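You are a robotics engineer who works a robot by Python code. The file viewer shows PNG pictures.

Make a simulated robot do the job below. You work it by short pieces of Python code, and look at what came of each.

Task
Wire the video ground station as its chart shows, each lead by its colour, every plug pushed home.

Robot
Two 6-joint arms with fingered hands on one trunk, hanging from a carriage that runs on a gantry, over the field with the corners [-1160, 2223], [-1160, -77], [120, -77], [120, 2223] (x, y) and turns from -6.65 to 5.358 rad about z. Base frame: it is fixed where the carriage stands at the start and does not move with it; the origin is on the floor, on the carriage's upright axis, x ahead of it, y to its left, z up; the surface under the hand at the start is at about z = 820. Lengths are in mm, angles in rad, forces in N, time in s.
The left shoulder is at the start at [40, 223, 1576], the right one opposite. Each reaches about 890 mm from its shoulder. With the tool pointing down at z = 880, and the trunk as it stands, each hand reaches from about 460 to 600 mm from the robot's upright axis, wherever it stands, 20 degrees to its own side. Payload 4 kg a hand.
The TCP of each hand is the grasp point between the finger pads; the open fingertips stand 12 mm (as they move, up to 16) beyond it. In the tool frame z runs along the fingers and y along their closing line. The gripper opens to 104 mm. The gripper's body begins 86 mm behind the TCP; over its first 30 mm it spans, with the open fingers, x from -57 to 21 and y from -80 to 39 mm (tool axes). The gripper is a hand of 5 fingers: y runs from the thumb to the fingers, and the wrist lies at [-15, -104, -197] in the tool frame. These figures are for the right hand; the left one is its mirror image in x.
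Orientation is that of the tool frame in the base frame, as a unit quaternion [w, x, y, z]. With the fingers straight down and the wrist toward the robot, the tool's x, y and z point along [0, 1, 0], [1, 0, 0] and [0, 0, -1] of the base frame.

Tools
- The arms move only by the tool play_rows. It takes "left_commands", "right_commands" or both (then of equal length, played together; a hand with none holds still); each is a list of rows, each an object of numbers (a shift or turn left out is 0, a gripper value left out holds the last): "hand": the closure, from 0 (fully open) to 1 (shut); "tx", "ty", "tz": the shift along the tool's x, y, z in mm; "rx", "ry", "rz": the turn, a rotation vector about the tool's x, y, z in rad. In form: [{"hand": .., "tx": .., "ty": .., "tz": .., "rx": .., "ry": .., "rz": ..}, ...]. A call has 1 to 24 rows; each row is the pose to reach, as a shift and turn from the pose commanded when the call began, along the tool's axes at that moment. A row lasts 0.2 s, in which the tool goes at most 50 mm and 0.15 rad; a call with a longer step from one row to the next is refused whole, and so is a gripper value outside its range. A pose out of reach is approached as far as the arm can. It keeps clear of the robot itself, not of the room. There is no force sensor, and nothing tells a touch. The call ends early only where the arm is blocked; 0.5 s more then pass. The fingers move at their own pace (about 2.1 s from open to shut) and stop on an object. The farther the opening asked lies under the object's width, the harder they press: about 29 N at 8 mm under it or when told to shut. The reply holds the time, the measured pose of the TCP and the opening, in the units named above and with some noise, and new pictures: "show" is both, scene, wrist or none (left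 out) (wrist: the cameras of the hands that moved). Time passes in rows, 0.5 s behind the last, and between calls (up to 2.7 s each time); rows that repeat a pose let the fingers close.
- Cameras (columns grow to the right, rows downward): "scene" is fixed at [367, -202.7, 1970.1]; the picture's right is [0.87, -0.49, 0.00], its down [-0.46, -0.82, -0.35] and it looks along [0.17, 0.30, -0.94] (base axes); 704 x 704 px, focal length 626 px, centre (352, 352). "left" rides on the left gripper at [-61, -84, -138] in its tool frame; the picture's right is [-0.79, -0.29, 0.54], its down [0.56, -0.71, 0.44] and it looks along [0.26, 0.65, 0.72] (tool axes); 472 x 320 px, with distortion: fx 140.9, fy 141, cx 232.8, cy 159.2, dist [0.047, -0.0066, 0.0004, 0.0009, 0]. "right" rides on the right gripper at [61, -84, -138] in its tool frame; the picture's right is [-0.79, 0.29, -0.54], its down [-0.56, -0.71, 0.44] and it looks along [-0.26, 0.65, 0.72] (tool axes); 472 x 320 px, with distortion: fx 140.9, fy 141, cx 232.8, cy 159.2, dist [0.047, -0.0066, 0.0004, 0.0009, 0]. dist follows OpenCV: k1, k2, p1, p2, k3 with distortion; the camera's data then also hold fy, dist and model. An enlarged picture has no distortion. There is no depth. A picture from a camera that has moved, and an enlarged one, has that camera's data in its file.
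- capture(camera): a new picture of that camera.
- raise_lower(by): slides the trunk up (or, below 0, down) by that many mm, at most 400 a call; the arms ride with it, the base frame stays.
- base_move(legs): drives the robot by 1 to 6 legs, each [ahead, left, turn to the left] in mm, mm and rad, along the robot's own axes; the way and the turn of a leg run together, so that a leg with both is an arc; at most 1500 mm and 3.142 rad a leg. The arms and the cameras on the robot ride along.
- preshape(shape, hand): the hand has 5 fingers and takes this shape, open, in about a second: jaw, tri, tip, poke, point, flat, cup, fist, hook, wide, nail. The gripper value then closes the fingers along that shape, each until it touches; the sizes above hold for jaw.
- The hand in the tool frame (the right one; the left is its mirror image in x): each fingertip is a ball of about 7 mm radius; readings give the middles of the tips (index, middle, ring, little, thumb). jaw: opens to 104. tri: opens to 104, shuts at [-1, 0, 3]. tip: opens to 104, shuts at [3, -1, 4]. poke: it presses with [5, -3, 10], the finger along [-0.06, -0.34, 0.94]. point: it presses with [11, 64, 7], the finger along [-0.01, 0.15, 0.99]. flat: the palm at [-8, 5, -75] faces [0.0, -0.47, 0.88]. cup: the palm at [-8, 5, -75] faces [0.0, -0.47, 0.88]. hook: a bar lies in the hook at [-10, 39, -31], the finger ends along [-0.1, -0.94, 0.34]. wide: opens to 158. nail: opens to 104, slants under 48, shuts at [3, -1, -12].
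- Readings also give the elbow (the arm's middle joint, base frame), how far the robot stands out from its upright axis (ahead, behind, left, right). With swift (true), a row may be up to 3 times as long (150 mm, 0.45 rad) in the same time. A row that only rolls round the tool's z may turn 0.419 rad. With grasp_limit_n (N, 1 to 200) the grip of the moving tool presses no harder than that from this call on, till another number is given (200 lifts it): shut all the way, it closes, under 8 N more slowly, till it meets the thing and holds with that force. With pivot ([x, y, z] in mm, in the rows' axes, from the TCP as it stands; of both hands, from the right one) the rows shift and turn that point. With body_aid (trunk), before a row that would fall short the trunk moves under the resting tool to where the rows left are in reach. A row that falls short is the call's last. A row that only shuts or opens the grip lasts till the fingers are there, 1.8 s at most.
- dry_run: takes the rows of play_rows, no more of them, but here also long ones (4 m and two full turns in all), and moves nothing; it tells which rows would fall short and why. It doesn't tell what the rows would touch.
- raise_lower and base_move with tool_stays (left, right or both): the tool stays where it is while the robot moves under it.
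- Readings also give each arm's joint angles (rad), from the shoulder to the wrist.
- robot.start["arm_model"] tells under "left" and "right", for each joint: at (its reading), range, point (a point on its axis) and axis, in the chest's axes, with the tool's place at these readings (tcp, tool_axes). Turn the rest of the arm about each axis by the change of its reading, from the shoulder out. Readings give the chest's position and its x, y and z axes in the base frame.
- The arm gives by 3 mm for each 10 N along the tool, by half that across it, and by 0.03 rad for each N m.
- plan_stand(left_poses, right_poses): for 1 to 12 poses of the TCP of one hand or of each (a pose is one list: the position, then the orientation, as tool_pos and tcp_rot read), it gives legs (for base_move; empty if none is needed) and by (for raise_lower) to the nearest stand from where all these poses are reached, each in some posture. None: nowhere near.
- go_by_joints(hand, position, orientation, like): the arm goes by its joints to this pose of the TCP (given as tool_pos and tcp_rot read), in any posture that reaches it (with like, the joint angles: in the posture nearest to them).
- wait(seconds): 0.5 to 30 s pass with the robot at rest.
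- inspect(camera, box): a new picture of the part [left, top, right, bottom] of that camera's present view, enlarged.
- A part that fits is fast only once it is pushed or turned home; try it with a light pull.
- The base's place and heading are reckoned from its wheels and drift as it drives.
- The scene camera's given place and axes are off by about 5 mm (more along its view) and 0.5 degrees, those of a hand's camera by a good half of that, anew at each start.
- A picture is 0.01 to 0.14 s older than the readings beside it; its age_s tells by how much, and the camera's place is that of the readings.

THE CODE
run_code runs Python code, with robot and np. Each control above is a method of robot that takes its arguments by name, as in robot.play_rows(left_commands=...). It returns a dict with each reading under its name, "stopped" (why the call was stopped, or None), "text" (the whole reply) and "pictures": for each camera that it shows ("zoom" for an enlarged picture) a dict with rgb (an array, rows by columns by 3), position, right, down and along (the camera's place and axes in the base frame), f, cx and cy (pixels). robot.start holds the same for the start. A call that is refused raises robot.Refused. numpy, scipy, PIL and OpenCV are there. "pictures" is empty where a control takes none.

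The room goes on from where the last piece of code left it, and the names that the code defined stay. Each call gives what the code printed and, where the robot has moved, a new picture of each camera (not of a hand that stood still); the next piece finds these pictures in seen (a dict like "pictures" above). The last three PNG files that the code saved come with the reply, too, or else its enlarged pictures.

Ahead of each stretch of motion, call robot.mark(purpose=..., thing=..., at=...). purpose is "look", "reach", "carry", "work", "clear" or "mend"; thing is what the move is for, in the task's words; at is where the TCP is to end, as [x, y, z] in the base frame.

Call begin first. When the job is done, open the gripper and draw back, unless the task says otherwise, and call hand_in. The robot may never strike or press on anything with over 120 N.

Request:
begin()

```text
The code runs in /workdir/runs/start0.
time_s: 0.0
left_tool_pos: [419.2, 433.2, 1168.2]
left_tcp_rot: [0.0, 0.707, 0.707, -0.001]
left_opening: 103.8
left_shape: jaw
left_fingertips: [[-11.1, 58.2, 3.3], [10.0, 58.8, 4.1], [31.2, 58.8, -0.1], [55.2, 55.1, -17.2], [0.1, -59.1, 1.8]]
left_joint angles: [-0.335, 0.908, 0.0, 2.096, 0.552, -0.991, 0.492]
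left_elbow: [-0.2, 493.7, 1366.4]
right_tool_pos: [639.3, 15.7, 1097.6]
right_tcp_rot: [0.0, 0.707, 0.707, 0.0]
right_opening: 103.5
right_shape: jaw
right_fingertips: [[11.2, 58.0, 3.1], [-10.6, 58.8, 3.3], [-30.5, 58.6, -0.1], [-55.1, 54.7, -18.0], [-0.5, -58.6, 2.0]]
right_joint angles: [0.56, -0.316, 0.0, 1.04, 2.761, 0.984, -2.951]
right_elbow: [239.4, -117.1, 1315.3]
trunk travel left (down, up): [-749.0, 51.0]
robot x, y, heading: [0.5, 0.6, -0.0]
stands out: [715.0, 94.0, 574.0, 293.0]
chest position: [-1.0, -0.5, 1577.6]
chest axes: [[1.0, 0.0, 0.0], [0.0, 1.0, 0.0], [0.0, 0.0, 1.0]]
at 0 s; pictures: scene, right, left
```

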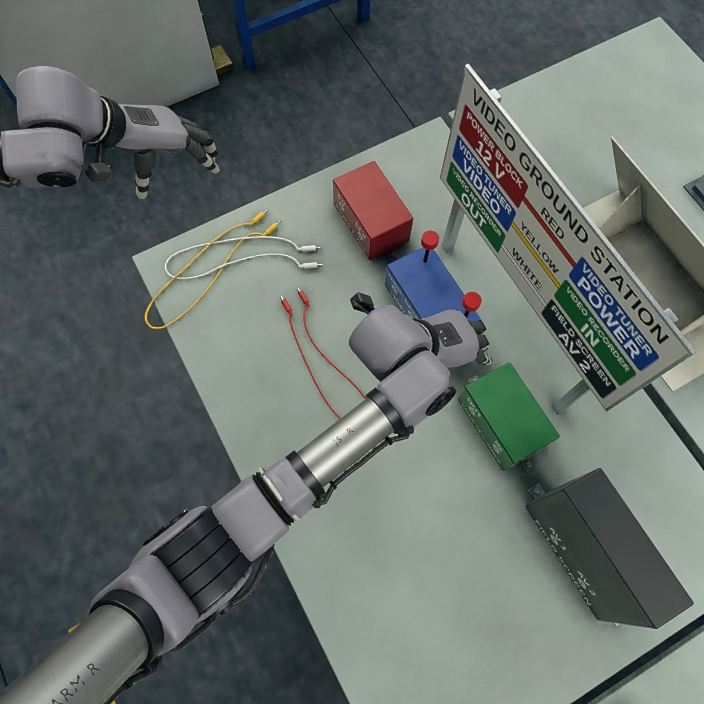

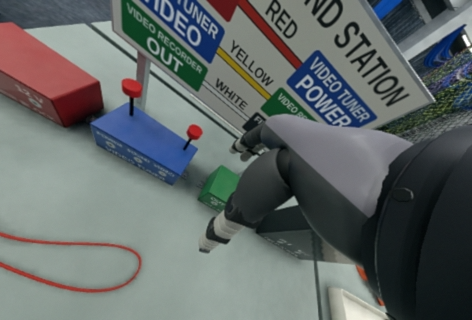

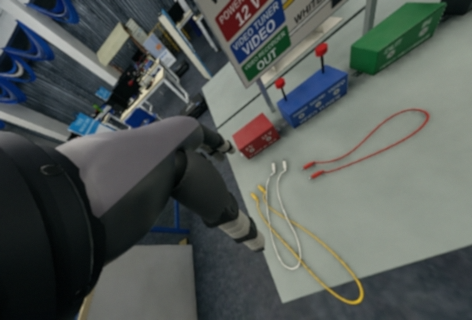

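```python
import json
print(robot.start.keys())
print(robot.start['arm_model'])
for k,v in robot.start['pictures'].items():
    print(k,{a:b for a,b in v.items() if a!='rgb'})
from PIL import Image
def sv(r,name,cam='zoom'):
    p=r['pictures'][cam]; Image.fromarray(np.asarray(p['rgb']).astype('uint8')).save(name); return p
z1=sv(robot.inspect(camera='scene',box=[420,50,704,420]),'a.png')
z2=sv(robot.inspect(camera='scene',box=[130,170,370,410]),'b.png')
z3=sv(robot.inspect(camera='scene',box=[320,150,500,330]),'c.png')
print({a:b for a,b in z1.items() if a!='rgb'}, z1['rgb'].shape)
```

```text
dict_keys(['stopped', 'text', 'time_s', 'left_tool_pos', 'left_tcp_rot', 'left_opening', 'left_shape', 'left_fingertips', 'left_joint angles', 'left_elbow', 'right_tool_pos', 'right_tcp_rot', 'right_opening', 'right_shape', 'right_fingertips', 'right_joint angles', 'right_elbow', 'trunk travel left (down, up)', 'robot x, y, heading', 'stands out', 'chest position', 'chest axes', 'pictures', 'arm_model'])
{'left': {'at': [-0.33545, 0.90775, 0.0, 2.09597, 0.55083, -0.99117, 0.49166], 'range': [[-1.15192, 2.96706], [-0.40143, 2.56563], [0.0, 0.0], [0.03491, 2.51327], [-2.86234, 2.86234], [-2.00713, 2.00713], [-3.00197, 3.00197]], 'point': [[40.0, 152.3, 0.0], [40.0, 223.0, 0.0], [19.1, 304.4, -60.0], [-1.1, 494.2, -210.0], [98.7, 475.8, -229.5], [315.2, 447.9, -210.3], [348.3, 448.0, -254.3]], 'axis': [[0.0, -1.0, 0.0], [0.9443, 0.0, -0.3292], [0.0, 0.0, 0.0], [-0.2594, -0.6155, -0.7442], [-0.9186, 0.3951, -0.0066], [-0.3771, -0.8814, -0.2846], [-0.6021, -0.0002, 0.7984]], 'slides': [False, False, False, False, False, False, False], 'tcp': [419.7, 433.0, -407.6], 'tool_axes': [[0.0002, 1.0, 0.0003], [1.0, -0.0002, 0.0004], [0.0004, 0.0003, -1.0]]}, 'right': {'at': [0.5606, -0.31573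, 0.0, 1.03987, 2.76111, 0.98489, -2.9517], 'range': [[-1.15192, 2.96706], [-0.40143, 2.56563], [0.0, 0.0], [0.03491, 2.51327], [-2.86234, 2.86234], [-2.00713, 2.00713], [-3.00197, 3.00197]], 'point': [[40.0, -152.4, 0.0], [40.0, -223.0, 0.0], [92.2, -190.9, -83.1], [239.6, -116.1, -260.9], [337.2, -92.5, -285.1], [535.0, 2.0, -281.5], [568.1, 2.0, -325.5]], 'axis': [[0.0, -1.0, 0.0], [-0.847, 0.0, -0.5317], [0.0, 0.0, 0.0], [0.1651, -0.9506, -0.263], [0.9863, 0.1572, 0.0508], [-0.1507, 0.982, -0.1137], [0.6018, -0.0001, -0.7987]], 'slides': [False, False, False, False, False, False, False], 'tcp': [639.4, 16.9, -478.8], 'tool_axes': [[0.0001, 1.0, -0.0001], [1.0, -0.0001, 0.0], [0.0, -0.0001, -1.0]]}}
scene {'position': array([ 367. , -202.7, 1970.1]), 'right': array([ 0.8716, -0.4902,  0.    ]), 'down': array([-0.4594, -0.8168, -0.3491]), 'along': array([ 0.1711,  0.3042, -0.9371]), 'f': 625.7, 'cx': 352.0, 'cy': 352.0, 'age_s': 0.045}
right {'position': array([ 555.2,   76.6, 1235.5]), 'right': array([ 0.2886, -0.7886,  0.5429]), 'down': array([-0.706 , -0.5583, -0.4357]), 'along': array([ 0.6468, -0.2576, -0.7179]), 'f': 140.9, 'cx': 232.8, 'cy': 159.2, 'fy': 141.0, 'dist': array([ 0.047 , -0.0066,  0.0004,  0.0009,  0.    ]), 'model': 'radial', 'age_s': 0.043}
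left {'position': array([ 335.5,  371. , 1305.6]), 'right': array([-0.2893, -0.7883, -0.5429]), 'down': array([-0.706 ,  0.5588, -0.4351]), 'along': array([ 0.6463,  0.2574, -0.7183]), 'f': 140.9, 'cx': 232.8, 'cy': 159.2, 'fy': 141.0, 'dist': array([ 0.047 , -0.0066,  0.0004,  0.0009,  0.    ]), 'model': 'radial', 'age_s': 0.05}
{'position': array([ 367. , -202.7, 1970.1]), 'right': array([ 0.8716, -0.4902,  0.    ]), 'down': array([-0.4594, -0.8168, -0.3491]), 'along': array([ 0.1711,  0.3042, -0.9371]), 'f': 1190.4, 'cx': 34.2, 'cy': 574.6, 'age_s': 0.045} (704, 704, 3)
at 0 s; pictures: a.png, b.png, c.png
```

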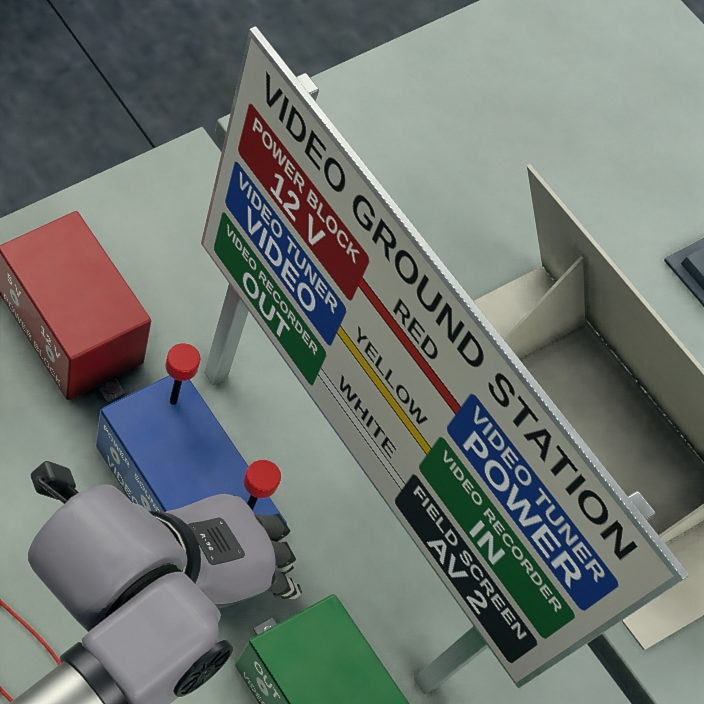

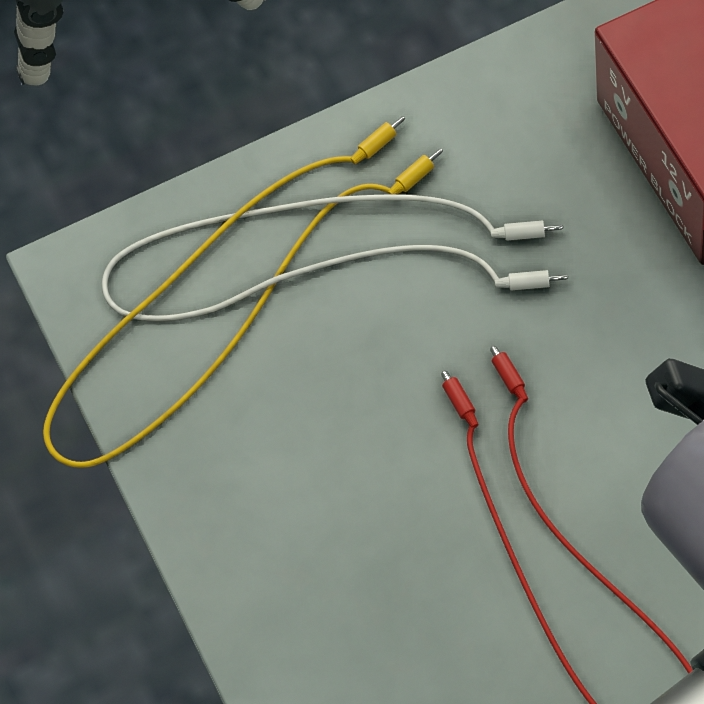

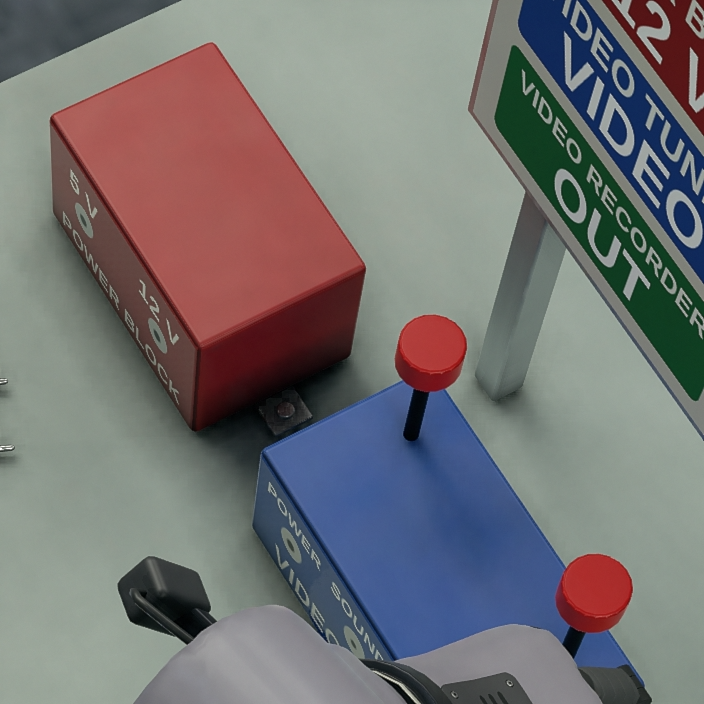

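```python
z4=sv(robot.inspect(camera='scene',box=[440,355,580,495]),'a.png')
z5=sv(robot.inspect(camera='scene',box=[505,465,685,645]),'b.png')
z6=sv(robot.inspect(camera='right',box=[70,70,250,230]),'c.png')
print({a:b for a,b in z6.items() if a!='rgb'}, z6['rgb'].shape)
```

```text
{'position': array([ 555.2,   76.6, 1235.5]), 'right': array([ 0.2886, -0.7886,  0.5429]), 'down': array([-0.706 , -0.5583, -0.4357]), 'along': array([ 0.6468, -0.2576, -0.7179]), 'f': 285.4, 'cx': 376.3, 'cy': 177.4, 'age_s': 0.043} (319, 472, 3)
at 0 s; pictures: a.png, b.png, c.png
```

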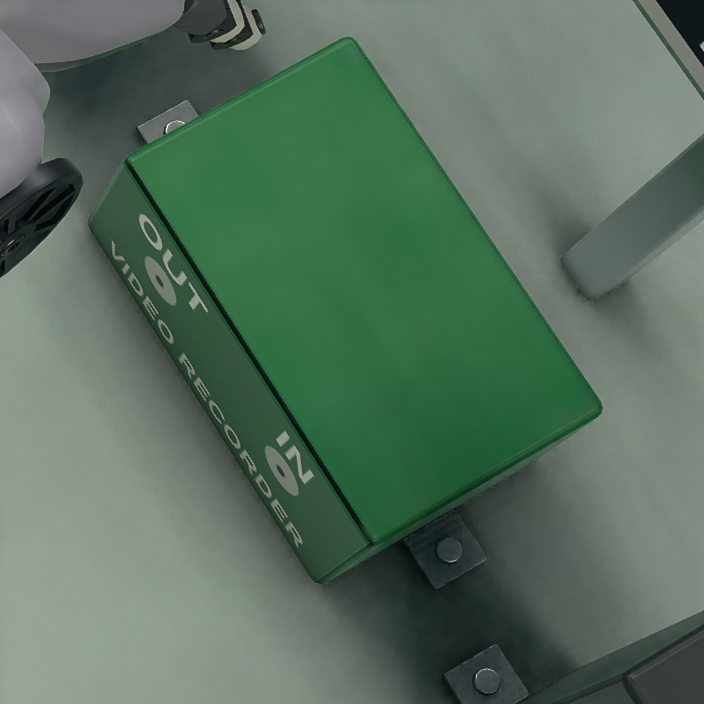

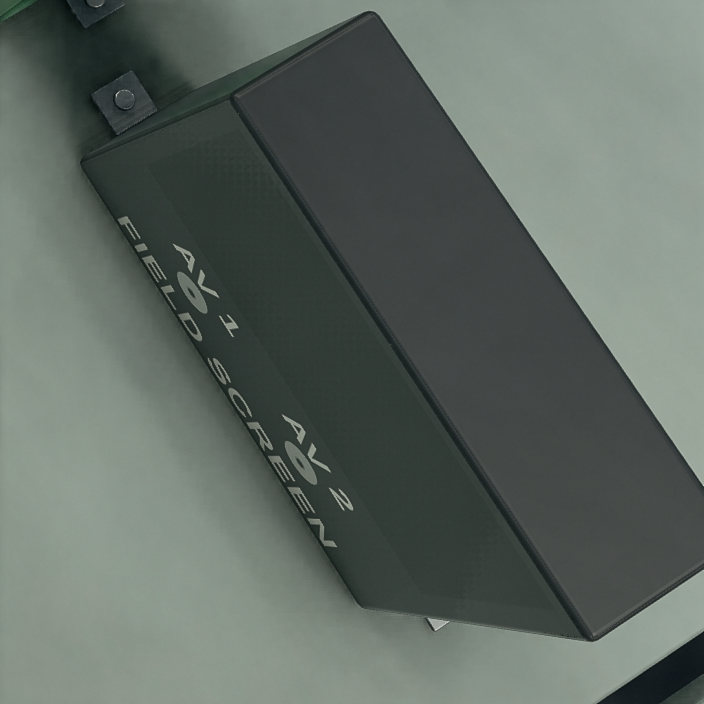

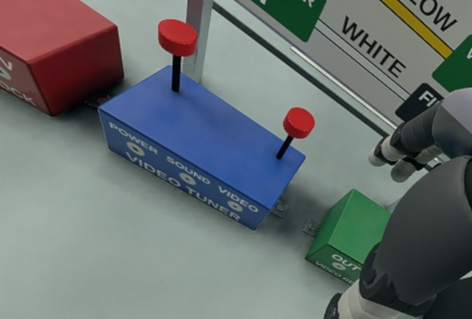

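```python
z7=sv(robot.inspect(camera='left',box=[225,50,365,190]),'a.png')
z8=sv(robot.inspect(camera='left',box=[235,130,375,310]),'b.png')
z9=sv(robot.inspect(camera='right',box=[0,20,130,150]),'c.png')
```

```text
at 0 s; pictures: a.png, b.png, c.png
```

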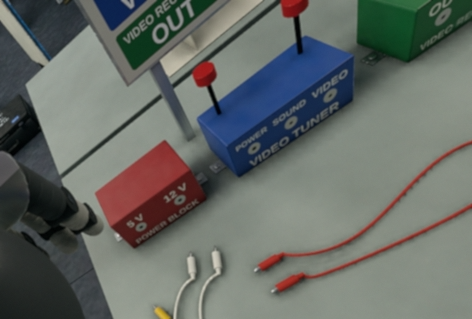

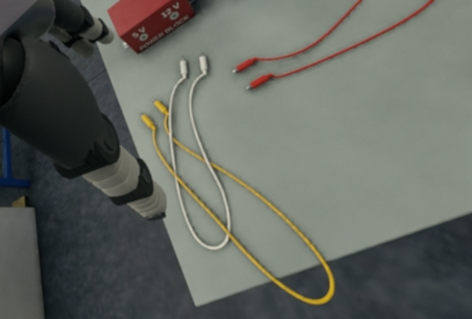

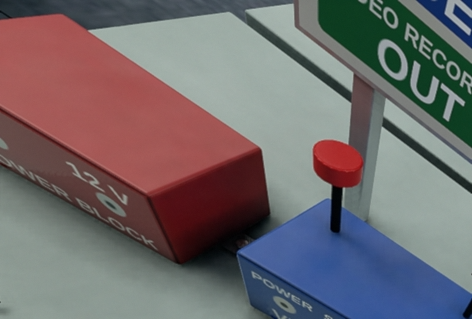

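```python
import cv2
from scipy.spatial.transform import Rotation as Rot
from scipy.optimize import least_squares
np.set_printoptions(precision=3,suppress=True)
def ray(p,u,v):
    if 'dist' in p and p.get('dist') is not None:
        K=np.array([[p['f'],0,p['cx']],[0,p.get('fy',p['f']),p['cy']],[0,0,1.]])
        x,y=cv2.undistortPoints(np.array([[[u,v]]],float),K,np.array(p['dist'],float))[0,0]
    else:
        x=(u-p['cx'])/p['f']; y=(v-p['cy'])/p['f']
    d=np.array(p['along'])+x*np.array(p['right'])+y*np.array(p['down'])
    return np.array(p['position'],float),d/np.linalg.norm(d)
def onz(p,u,v,z):
    o,d=ray(p,u,v); return o+d*(z-o[2])/d[2]
def onx(p,u,v,x):
    o,d=ray(p,u,v); return o+d*(x-o[0])/d[0]
def proj(p,P):
    q=np.array(P,float)-p['position']
    c=np.array([q@p['right'],q@p['down'],q@p['along']])
    if 'dist' in p and p.get('dist') is not None:
        K=np.array([[p['f'],0,p['cx']],[0,p.get('fy',p['f']),p['cy']],[0,0,1.]])
        return cv2.projectPoints(c[None],np.zeros(3),np.zeros(3),K,np.array(p['dist'],float))[0][0,0]
    return np.array([p['cx']+p['f']*c[0]/c[2],p['cy']+p['f']*c[1]/c[2]])
def tri(*obs):
    A=np.zeros((3,3));b=np.zeros(3);rs=[]
    for p,u,v in obs:
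        o,d=ray(p,u,v);M=np.eye(3)-np.outer(d,d);A+=M;b+=M@o;rs.append((o,M))
    X=np.linalg.solve(A,b)
    return X,[round(float(np.linalg.norm(M@(X-o))),1) for o,M in rs]
print('12V',tri((z3,157,335),(z9,112,205),(z7,181,200)))
print('5V',tri((z3,84,221),(z7,141,227)))
print('POWER',tri((z3,291,544),(z6,136,149),(z7,254,147),(z9,285,305)))
print('SOUND',tri((z3,354,643),(z6,188,179),(z7,292,123)))
print('VIDEO',tri((z6,236,206),(z7,330,96)))
print('OUT',tri((z4,160,281),(z6,341,266)))
print('red box bottom corner',tri((z3,197,430),(z9,179,263),(z7,205,211)))
print('red box top corner',tri((z3,199,345),(z9,148,195)))
print('blue top corner',tri((z3,263,452),(z9,238,254),(z6,98,109)))
print('blue bot corner',tri((z3,253,526),(z6,106,149),(z7,238,177)))
print('table corner',tri((z2,6,256),(z8,196,306)))
print('red tips',tri((z2,494,348),(z7,254,270)),tri((z2,445,372),(z7,272,292)))
za=sv(robot.inspect(camera='scene',box=[240,195,340,295]),'a.png')
zb=sv(robot.inspect(camera='scene',box=[250,255,350,355]),'b.png')
zc=sv(robot.inspect(camera='scene',box=[140,200,280,340]),'c.png')
```

```text
12V (array([703.349, 358.453, 875.503]), [2.9, 2.4, 2.7])
5V (array([702.054, 437.222, 877.388]), [1.5, 1.5])
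POWER (array([703.438, 223.124, 877.947]), [2.5, 1.6, 1.2, 1.6])
SOUND (array([702.442, 163.11 , 876.191]), [1.5, 3.2, 2.6])
VIDEO (array([706.456, 101.572, 871.788]), [2.4, 2.4])
OUT (array([701.678, -51.931, 881.893]), [3.9, 3.9])
red box bottom corner (array([713.421, 335.183, 805.804]), [1.2, 5.4, 6.6])
red box top corner (array([708.66 , 326.398, 912.789]), [1.9, 1.9])
blue top corner (array([704.56 , 257.71 , 915.707]), [1.9, 1.3, 0.6])
blue bot corner (array([703.66 , 259.903, 835.892]), [1.0, 0.7, 0.4])
table corner (array([286.001, 553.693, 855.165]), [1.9, 1.9])
red tips (array([545.681, 333.203, 843.53 ]), [0.1, 0.1]) (array([507.588, 333.101, 843.356]), [0.8, 0.8])
at 0 s; pictures: a.png, b.png, c.png
```

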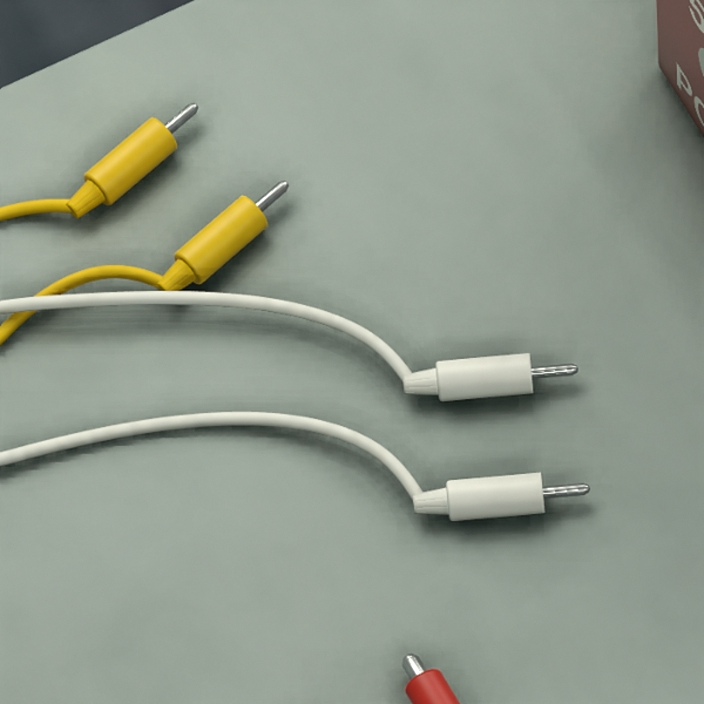

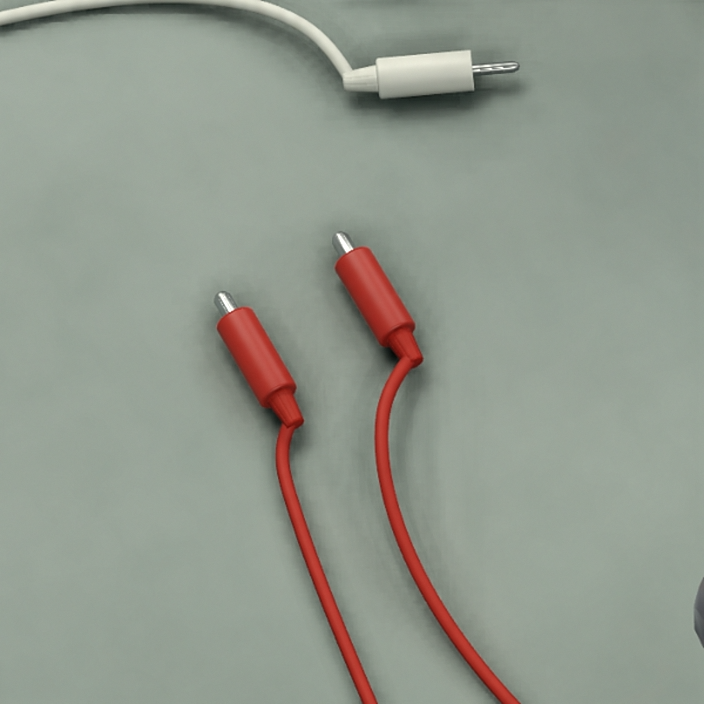

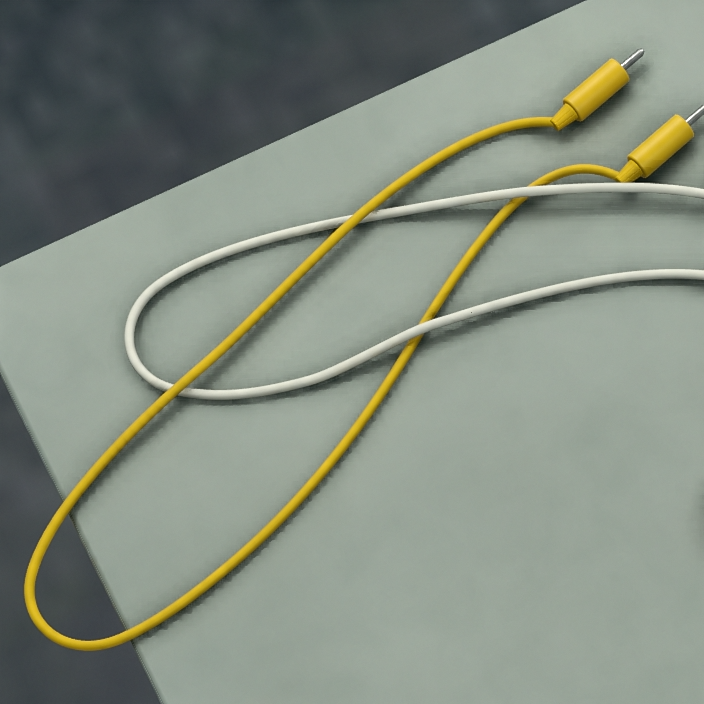

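```python
from PIL import ImageDraw
def cap(cam):
    return robot.capture(camera=cam)['pictures'][cam]
def zoomat(cam,P,mag=6,base=None):
    b=base if base is not None else cap(cam)
    u,v=proj(b,P)
    H,W=b['rgb'].shape[:2]
    w=W/mag/2;h=H/mag/2
    u=np.clip(u,w,W-w);v=np.clip(v,h,H-h)
    return robot.inspect(camera=cam,box=[int(round(u-w)),int(round(v-h)),int(round(u+w)),int(round(v+h))])['pictures']['zoom']
def crop(p,P,half=40,out=300,uv=None):
    u,v=proj(p,P) if uv is None else uv
    s=out/(2*half)
    M=np.array([[s,0,-(u-half)*s],[0,s,-(v-half)*s]])
    im=cv2.warpAffine(np.asarray(p['rgb']).astype('uint8'),M,(out,out),flags=cv2.INTER_CUBIC)
    q={k:v_ for k,v_ in p.items() if k!='rgb'}
    q['rgb']=im;q['f']=p['f']*s;q['cx']=(p['cx']-(u-half))*s;q['cy']=(p['cy']-(v-half))*s
    if 'fy' in q:q['fy']=p['fy']*s
    return q
def sheet(ps,name,cols=3,labels=None):
    h=max(p['rgb'].shape[0] for p in ps);w=max(p['rgb'].shape[1] for p in ps)
    rows=(len(ps)+cols-1)//cols
    im=Image.new('RGB',(w*cols,h*rows))
    d=ImageDraw.Draw(im)
    for i,p in enumerate(ps):
        im.paste(Image.fromarray(np.asarray(p['rgb']).astype('uint8')),((i%cols)*w,(i//cols)*h))
        if labels:d.text(((i%cols)*w+3,(i//cols)*h+3),labels[i],fill=(255,255,0))
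    im.save(name)
S0={'5V':[702,437,877],'12V':[703,358,876],'POWER':[703,223,877],'SOUND':[703,163,877],'VIDEO':[703,102,877],
 'OUT':onx(z4,160,281,703),'IN':onx(z4,282,470,703),'AV1':onx(z5,192,292,703),'AV2':onx(z5,300,463,703)}
print(S0)
B0={c:cap(c) for c in ['scene','left','right']}
Z0={}
for c in B0:
    for k,P in S0.items():
        u,v=proj(B0[c],P);H,W=B0[c]['rgb'].shape[:2]
        if 0<u<W and 0<v<H: Z0[c,k]=zoomat(c,P,6,B0[c])
for c,n in zip(B0,'abc'):
    ks=[k for (cc,k) in Z0 if cc==c]
    sheet([crop(Z0[c,k],S0[k],50,300) for k in ks],n+'.png',3,ks)
    print(c,[round(Z0[c,k]['f']) for k in ks])
```

```text
{'5V': [702, 437, 877], '12V': [703, 358, 876], 'POWER': [703, 223, 877], 'SOUND': [703, 163, 877], 'VIDEO': [703, 102, 877], 'OUT': array([703.   , -50.582, 864.5  ]), 'IN': array([ 703.   , -129.714,  863.865]), 'AV1': array([ 703.   , -308.511,  858.238]), 'AV2': array([ 703.   , -388.756,  854.752])}
scene [3765, 3733, 3765, 3765, 3765, 3733, 3733, 3733, 3765]
left [848, 852, 857, 859, 847, 875, 872]
right [883, 863, 855, 853, 848, 858, 862, 876]
at 0 s; pictures: a.png, b.png, c.png
```

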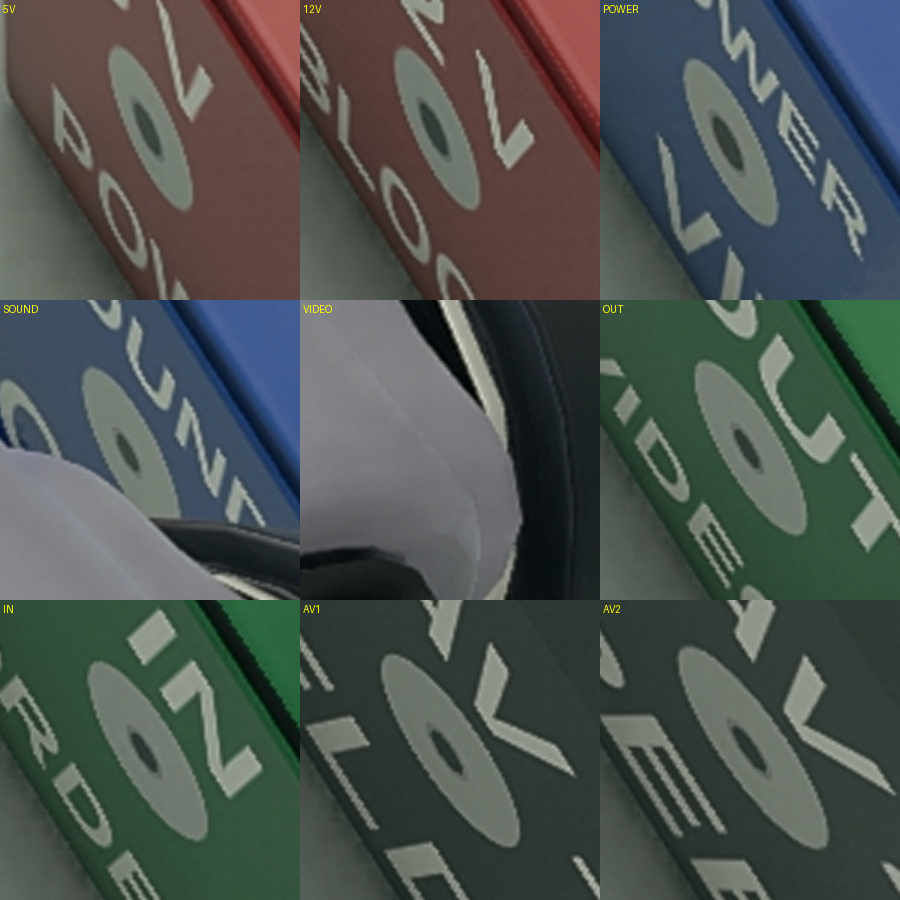

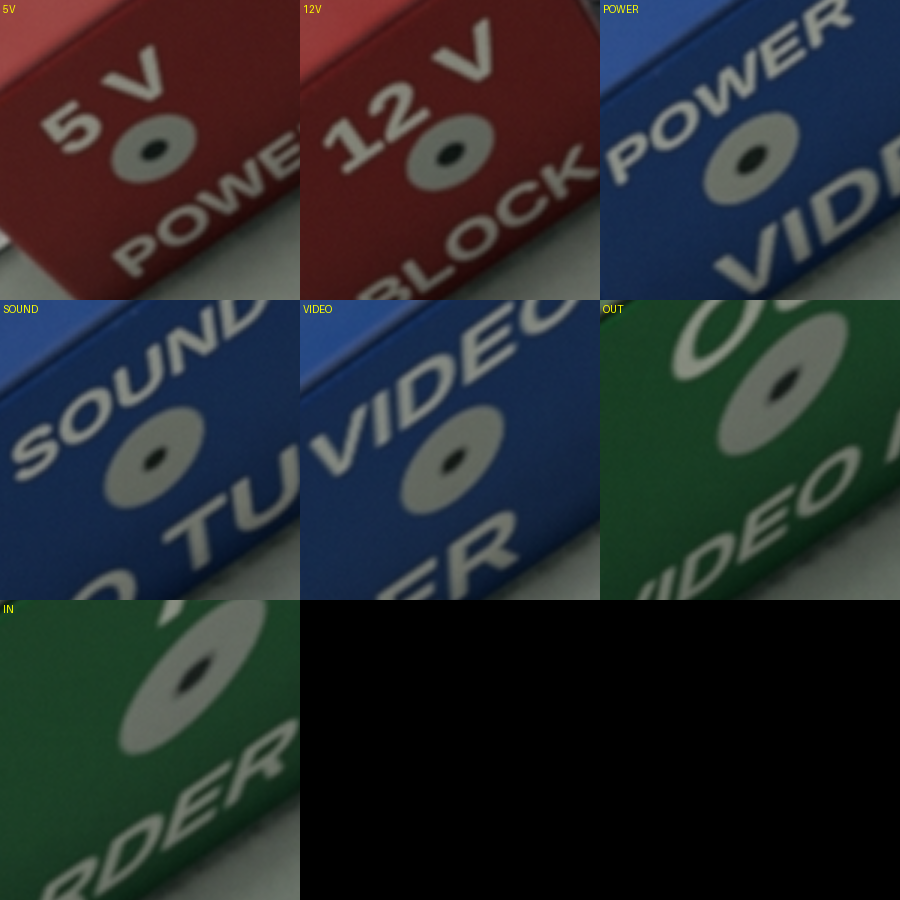

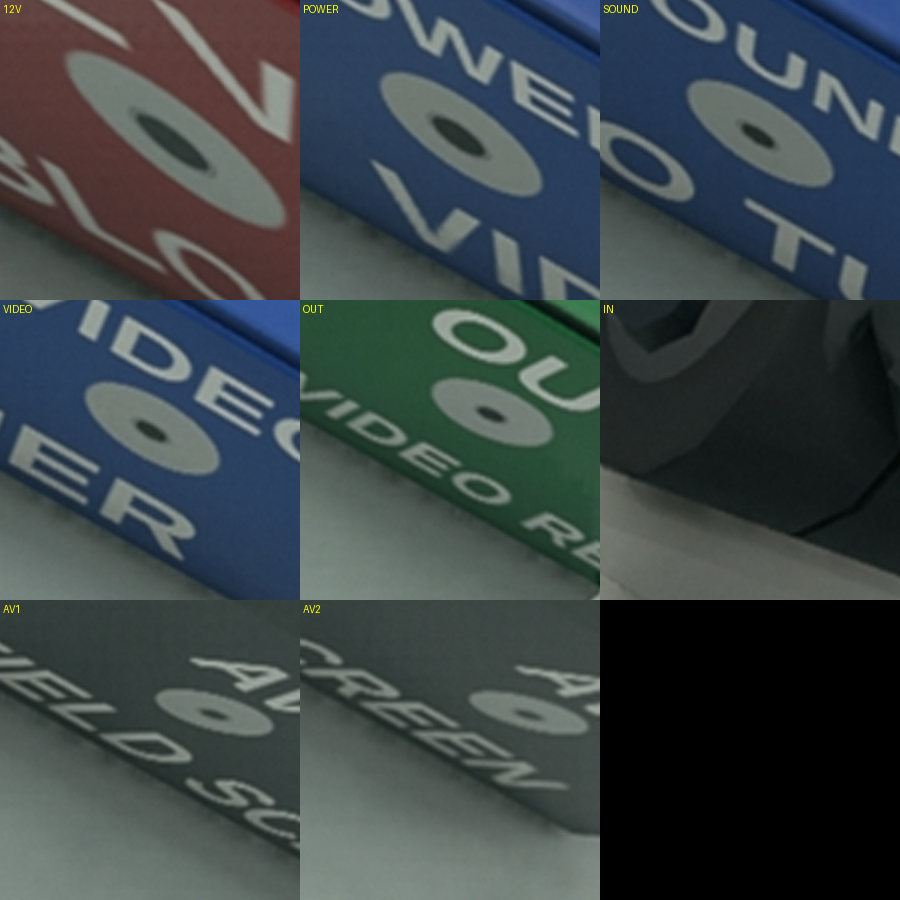

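```python
OBS=[]  # (name, cam, pic-without-rgb, u, v, sigma_px)
def meta(p): return {k:v for k,v in p.items() if k!='rgb'}
def addobs(name,cam,p,u,v,s=1.5,**kw): OBS.append(dict(name=name,cam=cam,p=meta(p),u=u,v=v,s=s,**kw))
pts={'scene':{'5V':(150,128),'12V':(137,129),'POWER':(131,143),'SOUND':(130,153),'OUT':(150.5,148),'IN':(147.5,151),'AV1':(150.5,151),'AV2':(154,148)},
'left':{'5V':(153.5,149),'12V':(150.5,153),'POWER':(151.5,159),'SOUND':(154,158),'VIDEO':(153,160),'OUT':(183.5,84),'IN':(193,76)},
'right':{'12V':(174,141),'POWER':(160,135),'SOUND':(159,135),'VIDEO':(152,130),'OUT':(192,113),'AV1':(214,113),'AV2':(229,113)}}
for c in pts:
    for k,(u,v) in pts[c].items():
        addobs(k,c,crop(Z0[c,k],S0[k],50,300),u,v,2.0)
PL0={'R1':onz(zb,375,295,842),'R2':onz(zb,257,355,842),'W1':onz(zb,425,74,842),'W2':onz(za,485,377,842),'Y1':onz(za,220,238,842),'Y2':onz(za,130,160,842)}
print(PL0)
ZP={}
for c in ['scene','left']:
    for k,P in PL0.items(): ZP[c,k]=crop(zoomat(c,P,6,B0[c]),P,90 if c=='scene' else 60,360)
for c,n in zip(['scene','left'],'ab'):
    sheet([ZP[c,k] for k in PL0],n+'.png',3,list(PL0))
zd=sv(robot.inspect(camera='right',box=[150,190,250,270]),'c.png')
```

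```text
{'R1': array([545.812, 312.982, 842.   ]), 'R2': array([508.219, 312.775, 842.   ]), 'W1': array([591.148, 368.097, 842.   ]), 'W2': array([606.896, 404.129, 842.   ]), 'Y1': array([560.649, 483.629, 842.   ]), 'Y2': array([549.38 , 520.581, 842.   ])}
at 0 s; pictures: a.png, b.png, c.png
```

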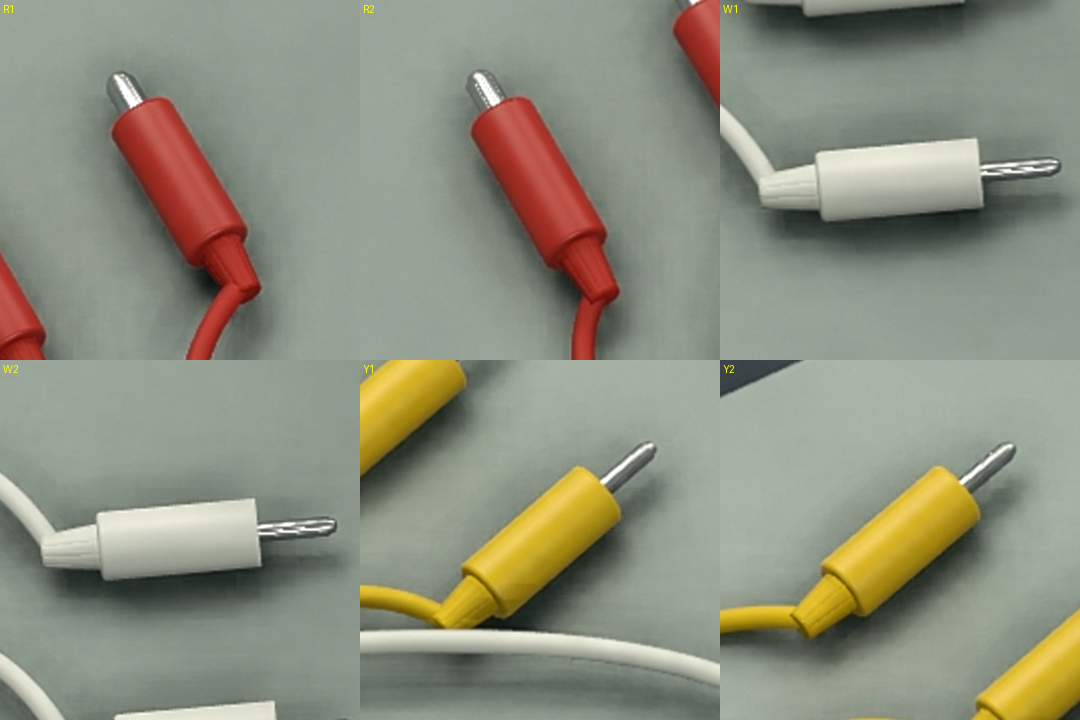

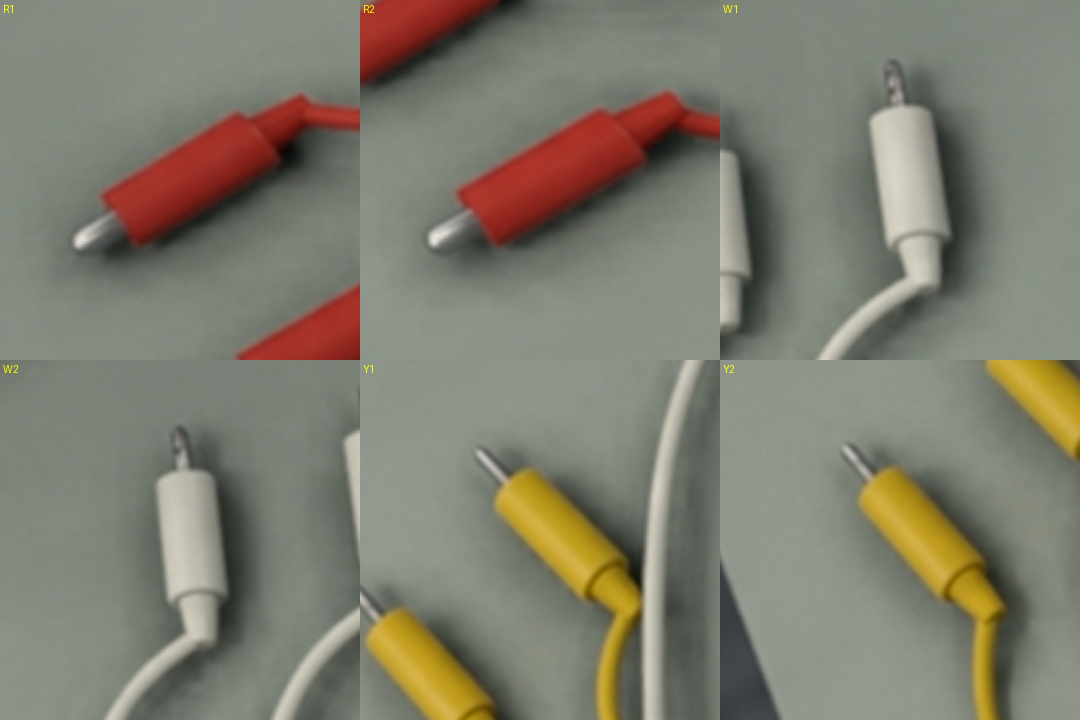

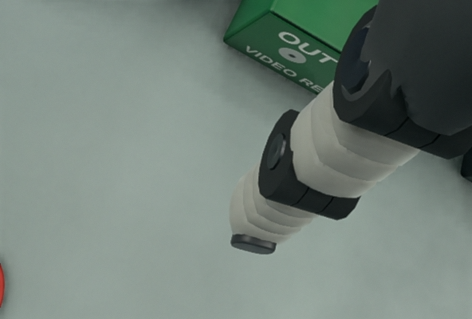

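```python
pp={'scene':{'R1':[(120,84),(179,182),(248,292)],'R2':[(120,82),(179,182),(246,294)],'W1':[(333,166),(180,179),(42,192)],'W2':[(328,166),(179,179),(45,192)],'Y1':[(289,90),(181,181),(84,263)],'Y2':[(288,90),(181,181),(86,264)]},
'left':{'R1':[(85,241),(190,179),(307,108)],'R2':[(80,239),(191,177),(317,104)],'W1':[(173,68),(190,176),(205,283)],'W2':[(179,75),(192,178),(203,279)],'Y1':[(122,94),(200,174),(272,248)],'Y2':[(129,91),(202,174),(274,249)]}}
for c in pp:
    for k,l in pp[c].items():
        for nm,(u,v) in zip(['tip','mid','tail'],l): addobs(k+nm,c,ZP[c,k],u,v,3.0)
CAL={c:np.zeros(6) for c in ['scene','left','right']}
def corr(p,cam,cal=None):
    x=(CAL if cal is None else cal)[cam]
    A=np.array([p['right'],p['down'],p['along']],float).T
    U,_,Vt=np.linalg.svd(A);A=U@Vt
    A2=A@Rot.from_rotvec(x[3:]).as_matrix()
    q=dict(p);q['position']=np.array(p['position'])+A@x[:3];q['right'],q['down'],q['along']=A2.T
    return q
def bundle(obs,flat=None):
    names=sorted({o['name'] for o in obs if sum(1 for b in obs if b['name']==o['name'])>1})
    obs=[o for o in obs if o['name'] in names]
    X0=np.array([tri(*[(o['p'],o['u'],o['v']) for o in obs if o['name']==n])[0] for n in names])
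    cams=['scene','left','right']
    pri=np.array([[4,4,7,.007,.007,.007],[2.5,2.5,3,.005,.005,.005],[2.5,2.5,3,.005,.005,.005]])
    def res(x):
        cal={c:x[6*i:6*i+6] for i,c in enumerate(cams)};X=x[18:].reshape(-1,3)
        r=[(x[:18].reshape(3,6)/pri).ravel()]
        for o in obs:
            r.append((proj(corr(o['p'],o['cam'],cal),X[names.index(o['name'])])-[o['u'],o['v']])/o['s'])
        if flat:
            for grp in flat:
                zz=np.array([X[names.index(n)][2] for n in grp]);r.append((zz-zz.mean())/0.4)
        return np.concatenate(r)
    s=least_squares(res,np.r_[np.zeros(18),X0.ravel()],x_scale=np.r_[pri.ravel(),np.ones(X0.size)])
    cov=np.linalg.inv(s.jac.T@s.jac);sd=np.sqrt(np.diag(cov))
    return {c:s.x[6*i:6*i+6] for i,c in enumerate(cams)},dict(zip(names,s.x[18:].reshape(-1,3))),dict(zip(names,sd[18:].reshape(-1,3))),s
cal,X,SD,s=bundle(OBS,flat=[[k+'mid' for k in PL0]])
print(cal,np.sqrt(np.mean(s.fun**2)),np.abs(s.fun).max())
for k in X:print(k,X[k].round(1),SD[k].round(1))
CAL=cal
for k in PL0:
    d=X[k+'tip']-X[k+'tail'];print(k,np.degrees(np.arctan2(d[1],d[0])),np.linalg.norm(d),np.linalg.norm(X[k+'tip']-X[k+'mid']))
AM=robot.start['arm_model']
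def fk(hand,q):
    m=AM[hand];R=np.eye(3);t=np.zeros(3);pts=[]
    for i in range(7):
        a=np.array(m['axis'][i],float);p=np.array(m['point'][i],float)
        pts.append(R@p+t)
        if np.linalg.norm(a)<.5:continue
        Ri=Rot.from_rotvec(a/np.linalg.norm(a)*(q[i]-m['at'][i])).as_matrix()
        t=R@(p-Ri@p)+t;R=R@Ri
    return R@np.array(m['tcp'])+t,R@np.array(m['tool_axes']).T,np.array(pts)
def ik(hand,P,R,q0,chest=(0,0,1577,0)):
    C=Rot.from_euler('z',chest[3]).as_matrix()
    Pl=C.T@(np.array(P)-chest[:3]);Rl=C.T@R
    rg=np.array(AM[hand]['range']);idx=[0,1,3,4,5,6]
    def f(x):
        q=np.zeros(7);q[idx]=x;p,r,_=fk(hand,q)
        return np.r_[p-Pl,200*Rot.from_matrix(r@Rl.T).as_rotvec()]
    x0=np.clip(np.array(q0)[idx],rg[idx,0]+1e-3,rg[idx,1]-1e-3)
    s=least_squares(f,x0,bounds=(rg[idx,0],rg[idx,1]))
    q=np.zeros(7);q[idx]=s.x
    return q,np.linalg.norm(s.fun),(C@fk(hand,q)[2].T).T+chest[:3]
def Rtool(yaw,tilt=0,roll=0):
    # right hand: plug axis direction yaw(deg); tilt: fingers lean toward the pin; roll about plug axis
    R0=np.array([[1,0,0],[0,-1,0],[0,0,-1.]]).T
    return Rot.from_euler('z',yaw,degrees=True).as_matrix()@Rot.from_euler('x',roll,degrees=True).as_matrix()@Rot.from_euler('y',-tilt,degrees=True).as_matrix()@R0
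print(Rtool(0,20))
```

```text
{'scene': array([ 0.211, -2.034,  0.921, -0.002,  0.004, -0.007]), 'left': array([-0.828,  0.086,  0.728, -0.002, -0.002, -0.001]), 'right': array([ 0.768,  1.598, -0.126, -0.003, -0.001,  0.004])} 0.24541053230196797 0.9750644043449308
12V [706.9 360.8 871.2] [3.1 2.6 3.9]
5V [706.9 439.7 871.6] [3.1 2.9 4. ]
AV1 [ 705.8 -309.4  871.3] [3.4 4.2 4.3]
AV2 [ 705.6 -388.3  871.5] [3.5 4.7 4.5]
IN [ 706.2 -132.   870.7] [3.2 3.2 4.2]
OUT [706.3 -53.2 871.1] [3.1 2.8 4. ]
POWER [706.7 224.8 871.2] [3.  2.3 3.8]
R1mid [549.6 312.8 833.9] [2.6 2.4 4.1]
R1tail [550.6 289.9 832.2] [2.6 2.4 4.1]
R1tip [549.4 333.5 834.1] [2.6 2.5 4.2]
R2mid [511.7 312.2 833.9] [2.5 2.4 4.1]
R2tail [512.3 289.  833.3] [2.5 2.3 4.1]
R2tip [511.5 333.  834.3] [2.5 2.4 4.2]
SOUND [706.5 163.7 871.1] [3.  2.3 3.8]
VIDEO [706.4 102.6 871.2] [3.  2.4 3.9]
W1mid [595.5 368.6 834. ] [2.7 2.6 4.1]
W1tail [573.9 377.6 834.6] [2.7 2.6 4.3]
W1tip [619.5 358.9 832.7] [2.8 2.6 4.3]
W2mid [610.9 404.9 834. ] [2.8 2.7 4.1]
W2tail [589.4 413.7 834.4] [2.8 2.8 4.4]
W2tip [634.9 395.6 832.5] [2.9 2.7 4.3]
Y1mid [564.  483.7 834. ] [2.7 3.1 4.1]
Y1tail [542.2 476.9 835.1] [2.7 3.1 4.6]
Y1tip [588.6 491.3 833.3] [2.9 3.2 4.6]
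Y2mid [552.3 520.7 833.9] [2.7 3.3 4.1]
Y2tail [530.5 512.8 835.4] [2.7 3.4 4.8]
Y2tip [577.  528.7 832.9] [2.9 3.5 4.8]
R1 91.63971354152956 43.69931846478026 20.77647921664579
R2 90.96595459401931 43.943985441686436 20.766243055720356
W1 -22.369554491332096 49.29938132533895 25.83694864012098
W2 -21.750218930544833 49.01287312473633 25.79200286568166
Y1 17.28830230091143 48.6799692717283 25.791722760643925
Y2 18.900024583023463 49.247364733285615 25.952918689878743
[[ 0.94   0.     0.342]
 [ 0.    -1.     0.   ]
 [ 0.342  0.    -0.94 ]]
at 0 s; pictures: none, as the robot has not moved
```

```python
cs=lambda p:corr(p,'scene');cl=lambda p:corr(p,'left');cr=lambda p:corr(p,'right')
print('screen top',onx(cs(z5),235,97,706.5),onx(cs(z5),593,638,706.5),'bottom',onx(cs(z5),82,162,706.5),onx(cs(z5),361,605,706.5))
print('green top',onx(cs(z4),128,160,706.5),onx(cs(z4),372,545,706.5),onx(cs(z4),318,583,706.5))
print('red top',onx(cs(z3),199,345,706.5),onx(cs(z3),52,118,706.5),'blue top',onx(cs(z3),263,452,706.5))
print('ant1',tri((cs(z3),431,345),(cr(z6),177,33),(cl(z7),204,70)))
print('ant2',tri((cs(z3),596,586),(cr(z6),299,120)))
print('sign bl',tri((cs(z3),469,110),(cl(z7),130,84)))
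print('table corner',onz(cs(z2),6,256,828),onz(cs(z2),225,703,828))
q0=robot.start['right_joint angles']
def pose_ok(P,R,ch,q0=q0):
    q,e,pts=ik('right',P,R,q0,np.array(ch));return q,e,pts
for dz in [0,-150]:
  for y in [-500,-400,-300,-200,-100,0,100,200]:
    q,e,pts=pose_ok([680,y,871],Rtool(0,10),[120,0,1577+dz,0])
    print(dz,y,q.round(2),round(e,1),pts[3].round(0),pts[5].round(0))
```

```text
screen top [ 706.5   -242.556 1047.345] [ 706.5   -453.939 1046.761] bottom [ 706.5  -242.17  834.51] [ 706.5   -454.258  830.967]
green top [706.5   -16.939 915.238] [ 706.5   -170.509  911.233] [ 706.5   -170.213  833.689]
red top [706.5   320.519 921.909] [706.5   471.522 921.371] blue top [706.5   257.39  915.192]
ant1 (array([774.132, 231.974, 996.376]), [0.9, 0.7, 0.4])
ant2 (array([777.662,  96.386, 990.279]), [0.0, 0.0])
sign bl (array([ 847.69 ,  321.381, 1013.526]), [1.5, 1.5])
table corner [284.393 565.479 828.   ] [284.302 196.17  828.   ]
0 -500 [ 0.64  0.33  0.    0.26  2.6   0.63 -1.29] 50.3 [ 377. -336. 1333.] [ 581. -388. 1092.]
0 -400 [ 0.65  0.19  0.    0.29  2.48  0.75 -1.17] 32.4 [ 387. -288. 1325.] [ 597. -299. 1083.]
0 -300 [ 0.65  0.04  0.    0.31  2.37  0.87 -1.06] 27.6 [ 391. -237. 1321.] [ 602. -205. 1081.]
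0 -200 [ 0.64 -0.1   0.    0.33  2.28  0.95 -0.97] 34.8 [ 389. -188. 1321.] [ 596. -115. 1086.]
0 -100 [ 0.63 -0.23  0.    0.34  2.21  1.   -0.89] 52.4 [ 382. -143. 1325.] [ 581.  -33. 1098.]
0 0 [ 0.62 -0.35  0.    0.34  2.16  1.01 -0.83] 79.0 [ 373. -105. 1332.] [ 561.   38. 1114.]
0 100 [ 0.63 -0.4   0.    0.32  2.26  0.93 -0.85] 116.4 [ 371.  -88. 1339.] [ 553.   72. 1129.]
0 200 [ 0.64 -0.4   0.    0.29  2.46  0.78 -0.97] 171.0 [ 374.  -88. 1341.] [ 553.   80. 1136.]
-150 -500 [ 0.48  0.41  0.    0.94  2.86  1.2  -1.59] 2.2 [ 332. -360. 1161.] [ 632. -393. 1061.]
-150 -400 [ 0.41  0.25  0.    1.14  2.73  1.36 -1.54] 0.0 [ 320. -307. 1133.] [ 631. -296. 1063.]
-150 -300 [ 0.39  0.05  0.    1.21  2.54  1.45 -1.5 ] 0.0 [ 319. -239. 1121.] [ 631. -196. 1063.]
-150 -200 [ 0.42 -0.16  0.    1.15  2.34  1.48 -1.42] 0.0 [ 326. -169. 1129.] [ 631.  -96. 1063.]
-150 -100 [ 0.52 -0.33  0.    0.93  2.18  1.48 -1.25] 0.0 [ 347. -111. 1159.] [ 631.    4. 1063.]
-150 0 [ 0.91 -0.4   0.    0.19  2.28  1.32 -0.89] 22.2 [ 428.  -88. 1255.] [ 635.   73. 1071.]
-150 100 [ 0.92 -0.4   0.    0.19  2.51  1.2  -0.98] 85.4 [ 430.  -88. 1259.] [ 640.   81. 1087.]
-150 200 [ 0.91 -0.4   0.    0.17  2.72  1.04 -1.08] 148.3 [ 429.  -88. 1256.] [ 637.   87. 1090.]
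at 0 s; pictures: none, as the robot has not moved
```

```python
T=30
poses={'W1':([593,370,838],Rtool(-22,T)),'W2':([608,406,838],Rtool(-22,T)),'R1':([550,310,838],Rtool(91,T)),'R2':([512,310,838],Rtool(91,T)),'Y1':([561,483,838],Rtool(18,T)),'Y2':([549,520,838],Rtool(18,T))}
for k in ['12V','POWER','VIDEO','OUT','IN','AV2']: poses[k]=([688,X[k][1],871],Rtool(0,T))
rg=np.array(AM['right']['range']);idx=[0,1,3,4,5,6]
def margin(q): return np.min(np.minimum(q-rg[:,0],rg[:,1]-q)[idx])
qs=[0.4,0,0,1.2,2.4,1.2,-1.5]
for dz,hd in [(-200,0),(-200,-0.3),(-200,0.3)]:
  for ty in [100,200,300,400,500,600,700]:
    out=[]
    for k,(P,R) in poses.items():
        q,e,pts=ik('right',P,R,qs,np.array([120,ty,1577+dz,hd]))
        if e<0.5 and margin(q)>0.05 and q[3]>0.45: out.append('%s(%.2f)'%(k,margin(q)))
    print(dz,hd,ty,' '.join(out))
a=sv(robot.inspect(camera='left',box=[0,0,300,320]),'a.png')
b=sv(robot.inspect(camera='scene',box=[0,0,400,300]),'b.png')
```

```text
-200 0 100 OUT(0.09) IN(0.28)
-200 0 200 OUT(0.34) IN(0.26)
-200 0 300 VIDEO(0.19) OUT(0.20)
-200 0 400 POWER(0.14) VIDEO(0.35)
-200 0 500 12V(0.06) POWER(0.39) VIDEO(0.10)
-200 0 600 W1(0.16) W2(0.09) R1(0.76) R2(0.66) 12V(0.30) POWER(0.15)
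-200 0 700 W1(0.44) W2(0.34) R1(0.94) R2(0.84) Y1(0.32) Y2(0.20) 12V(0.24)
-200 -0.3 100 AV2(0.17)
-200 -0.3 200 IN(0.21)
-200 -0.3 300 OUT(0.26) IN(0.27)
-200 -0.3 400 VIDEO(0.14) OUT(0.23) IN(0.10)
-200 -0.3 500 POWER(0.09) VIDEO(0.34) OUT(0.07)
-200 -0.3 600 POWER(0.30) VIDEO(0.15)
-200 -0.3 700 W1(0.13) W2(0.05) Y1(0.07) 12V(0.23) POWER(0.19)
-200 0.3 100 VIDEO(0.05) OUT(0.41) IN(0.25)
-200 0.3 200 VIDEO(0.26) OUT(0.18)
-200 0.3 300 POWER(0.21) VIDEO(0.35)
-200 0.3 400 12V(0.13) POWER(0.41) VIDEO(0.06)
-200 0.3 500 W1(0.20) W2(0.14) 12V(0.37) POWER(0.12)
-200 0.3 600 W1(0.25) W2(0.27) Y1(0.26) Y2(0.11) 12V(0.22)
-200 0.3 700 W1(0.12) W2(0.23) R1(0.42) Y1(0.22) Y2(0.34)
at 0 s; pictures: a.png, b.png
```

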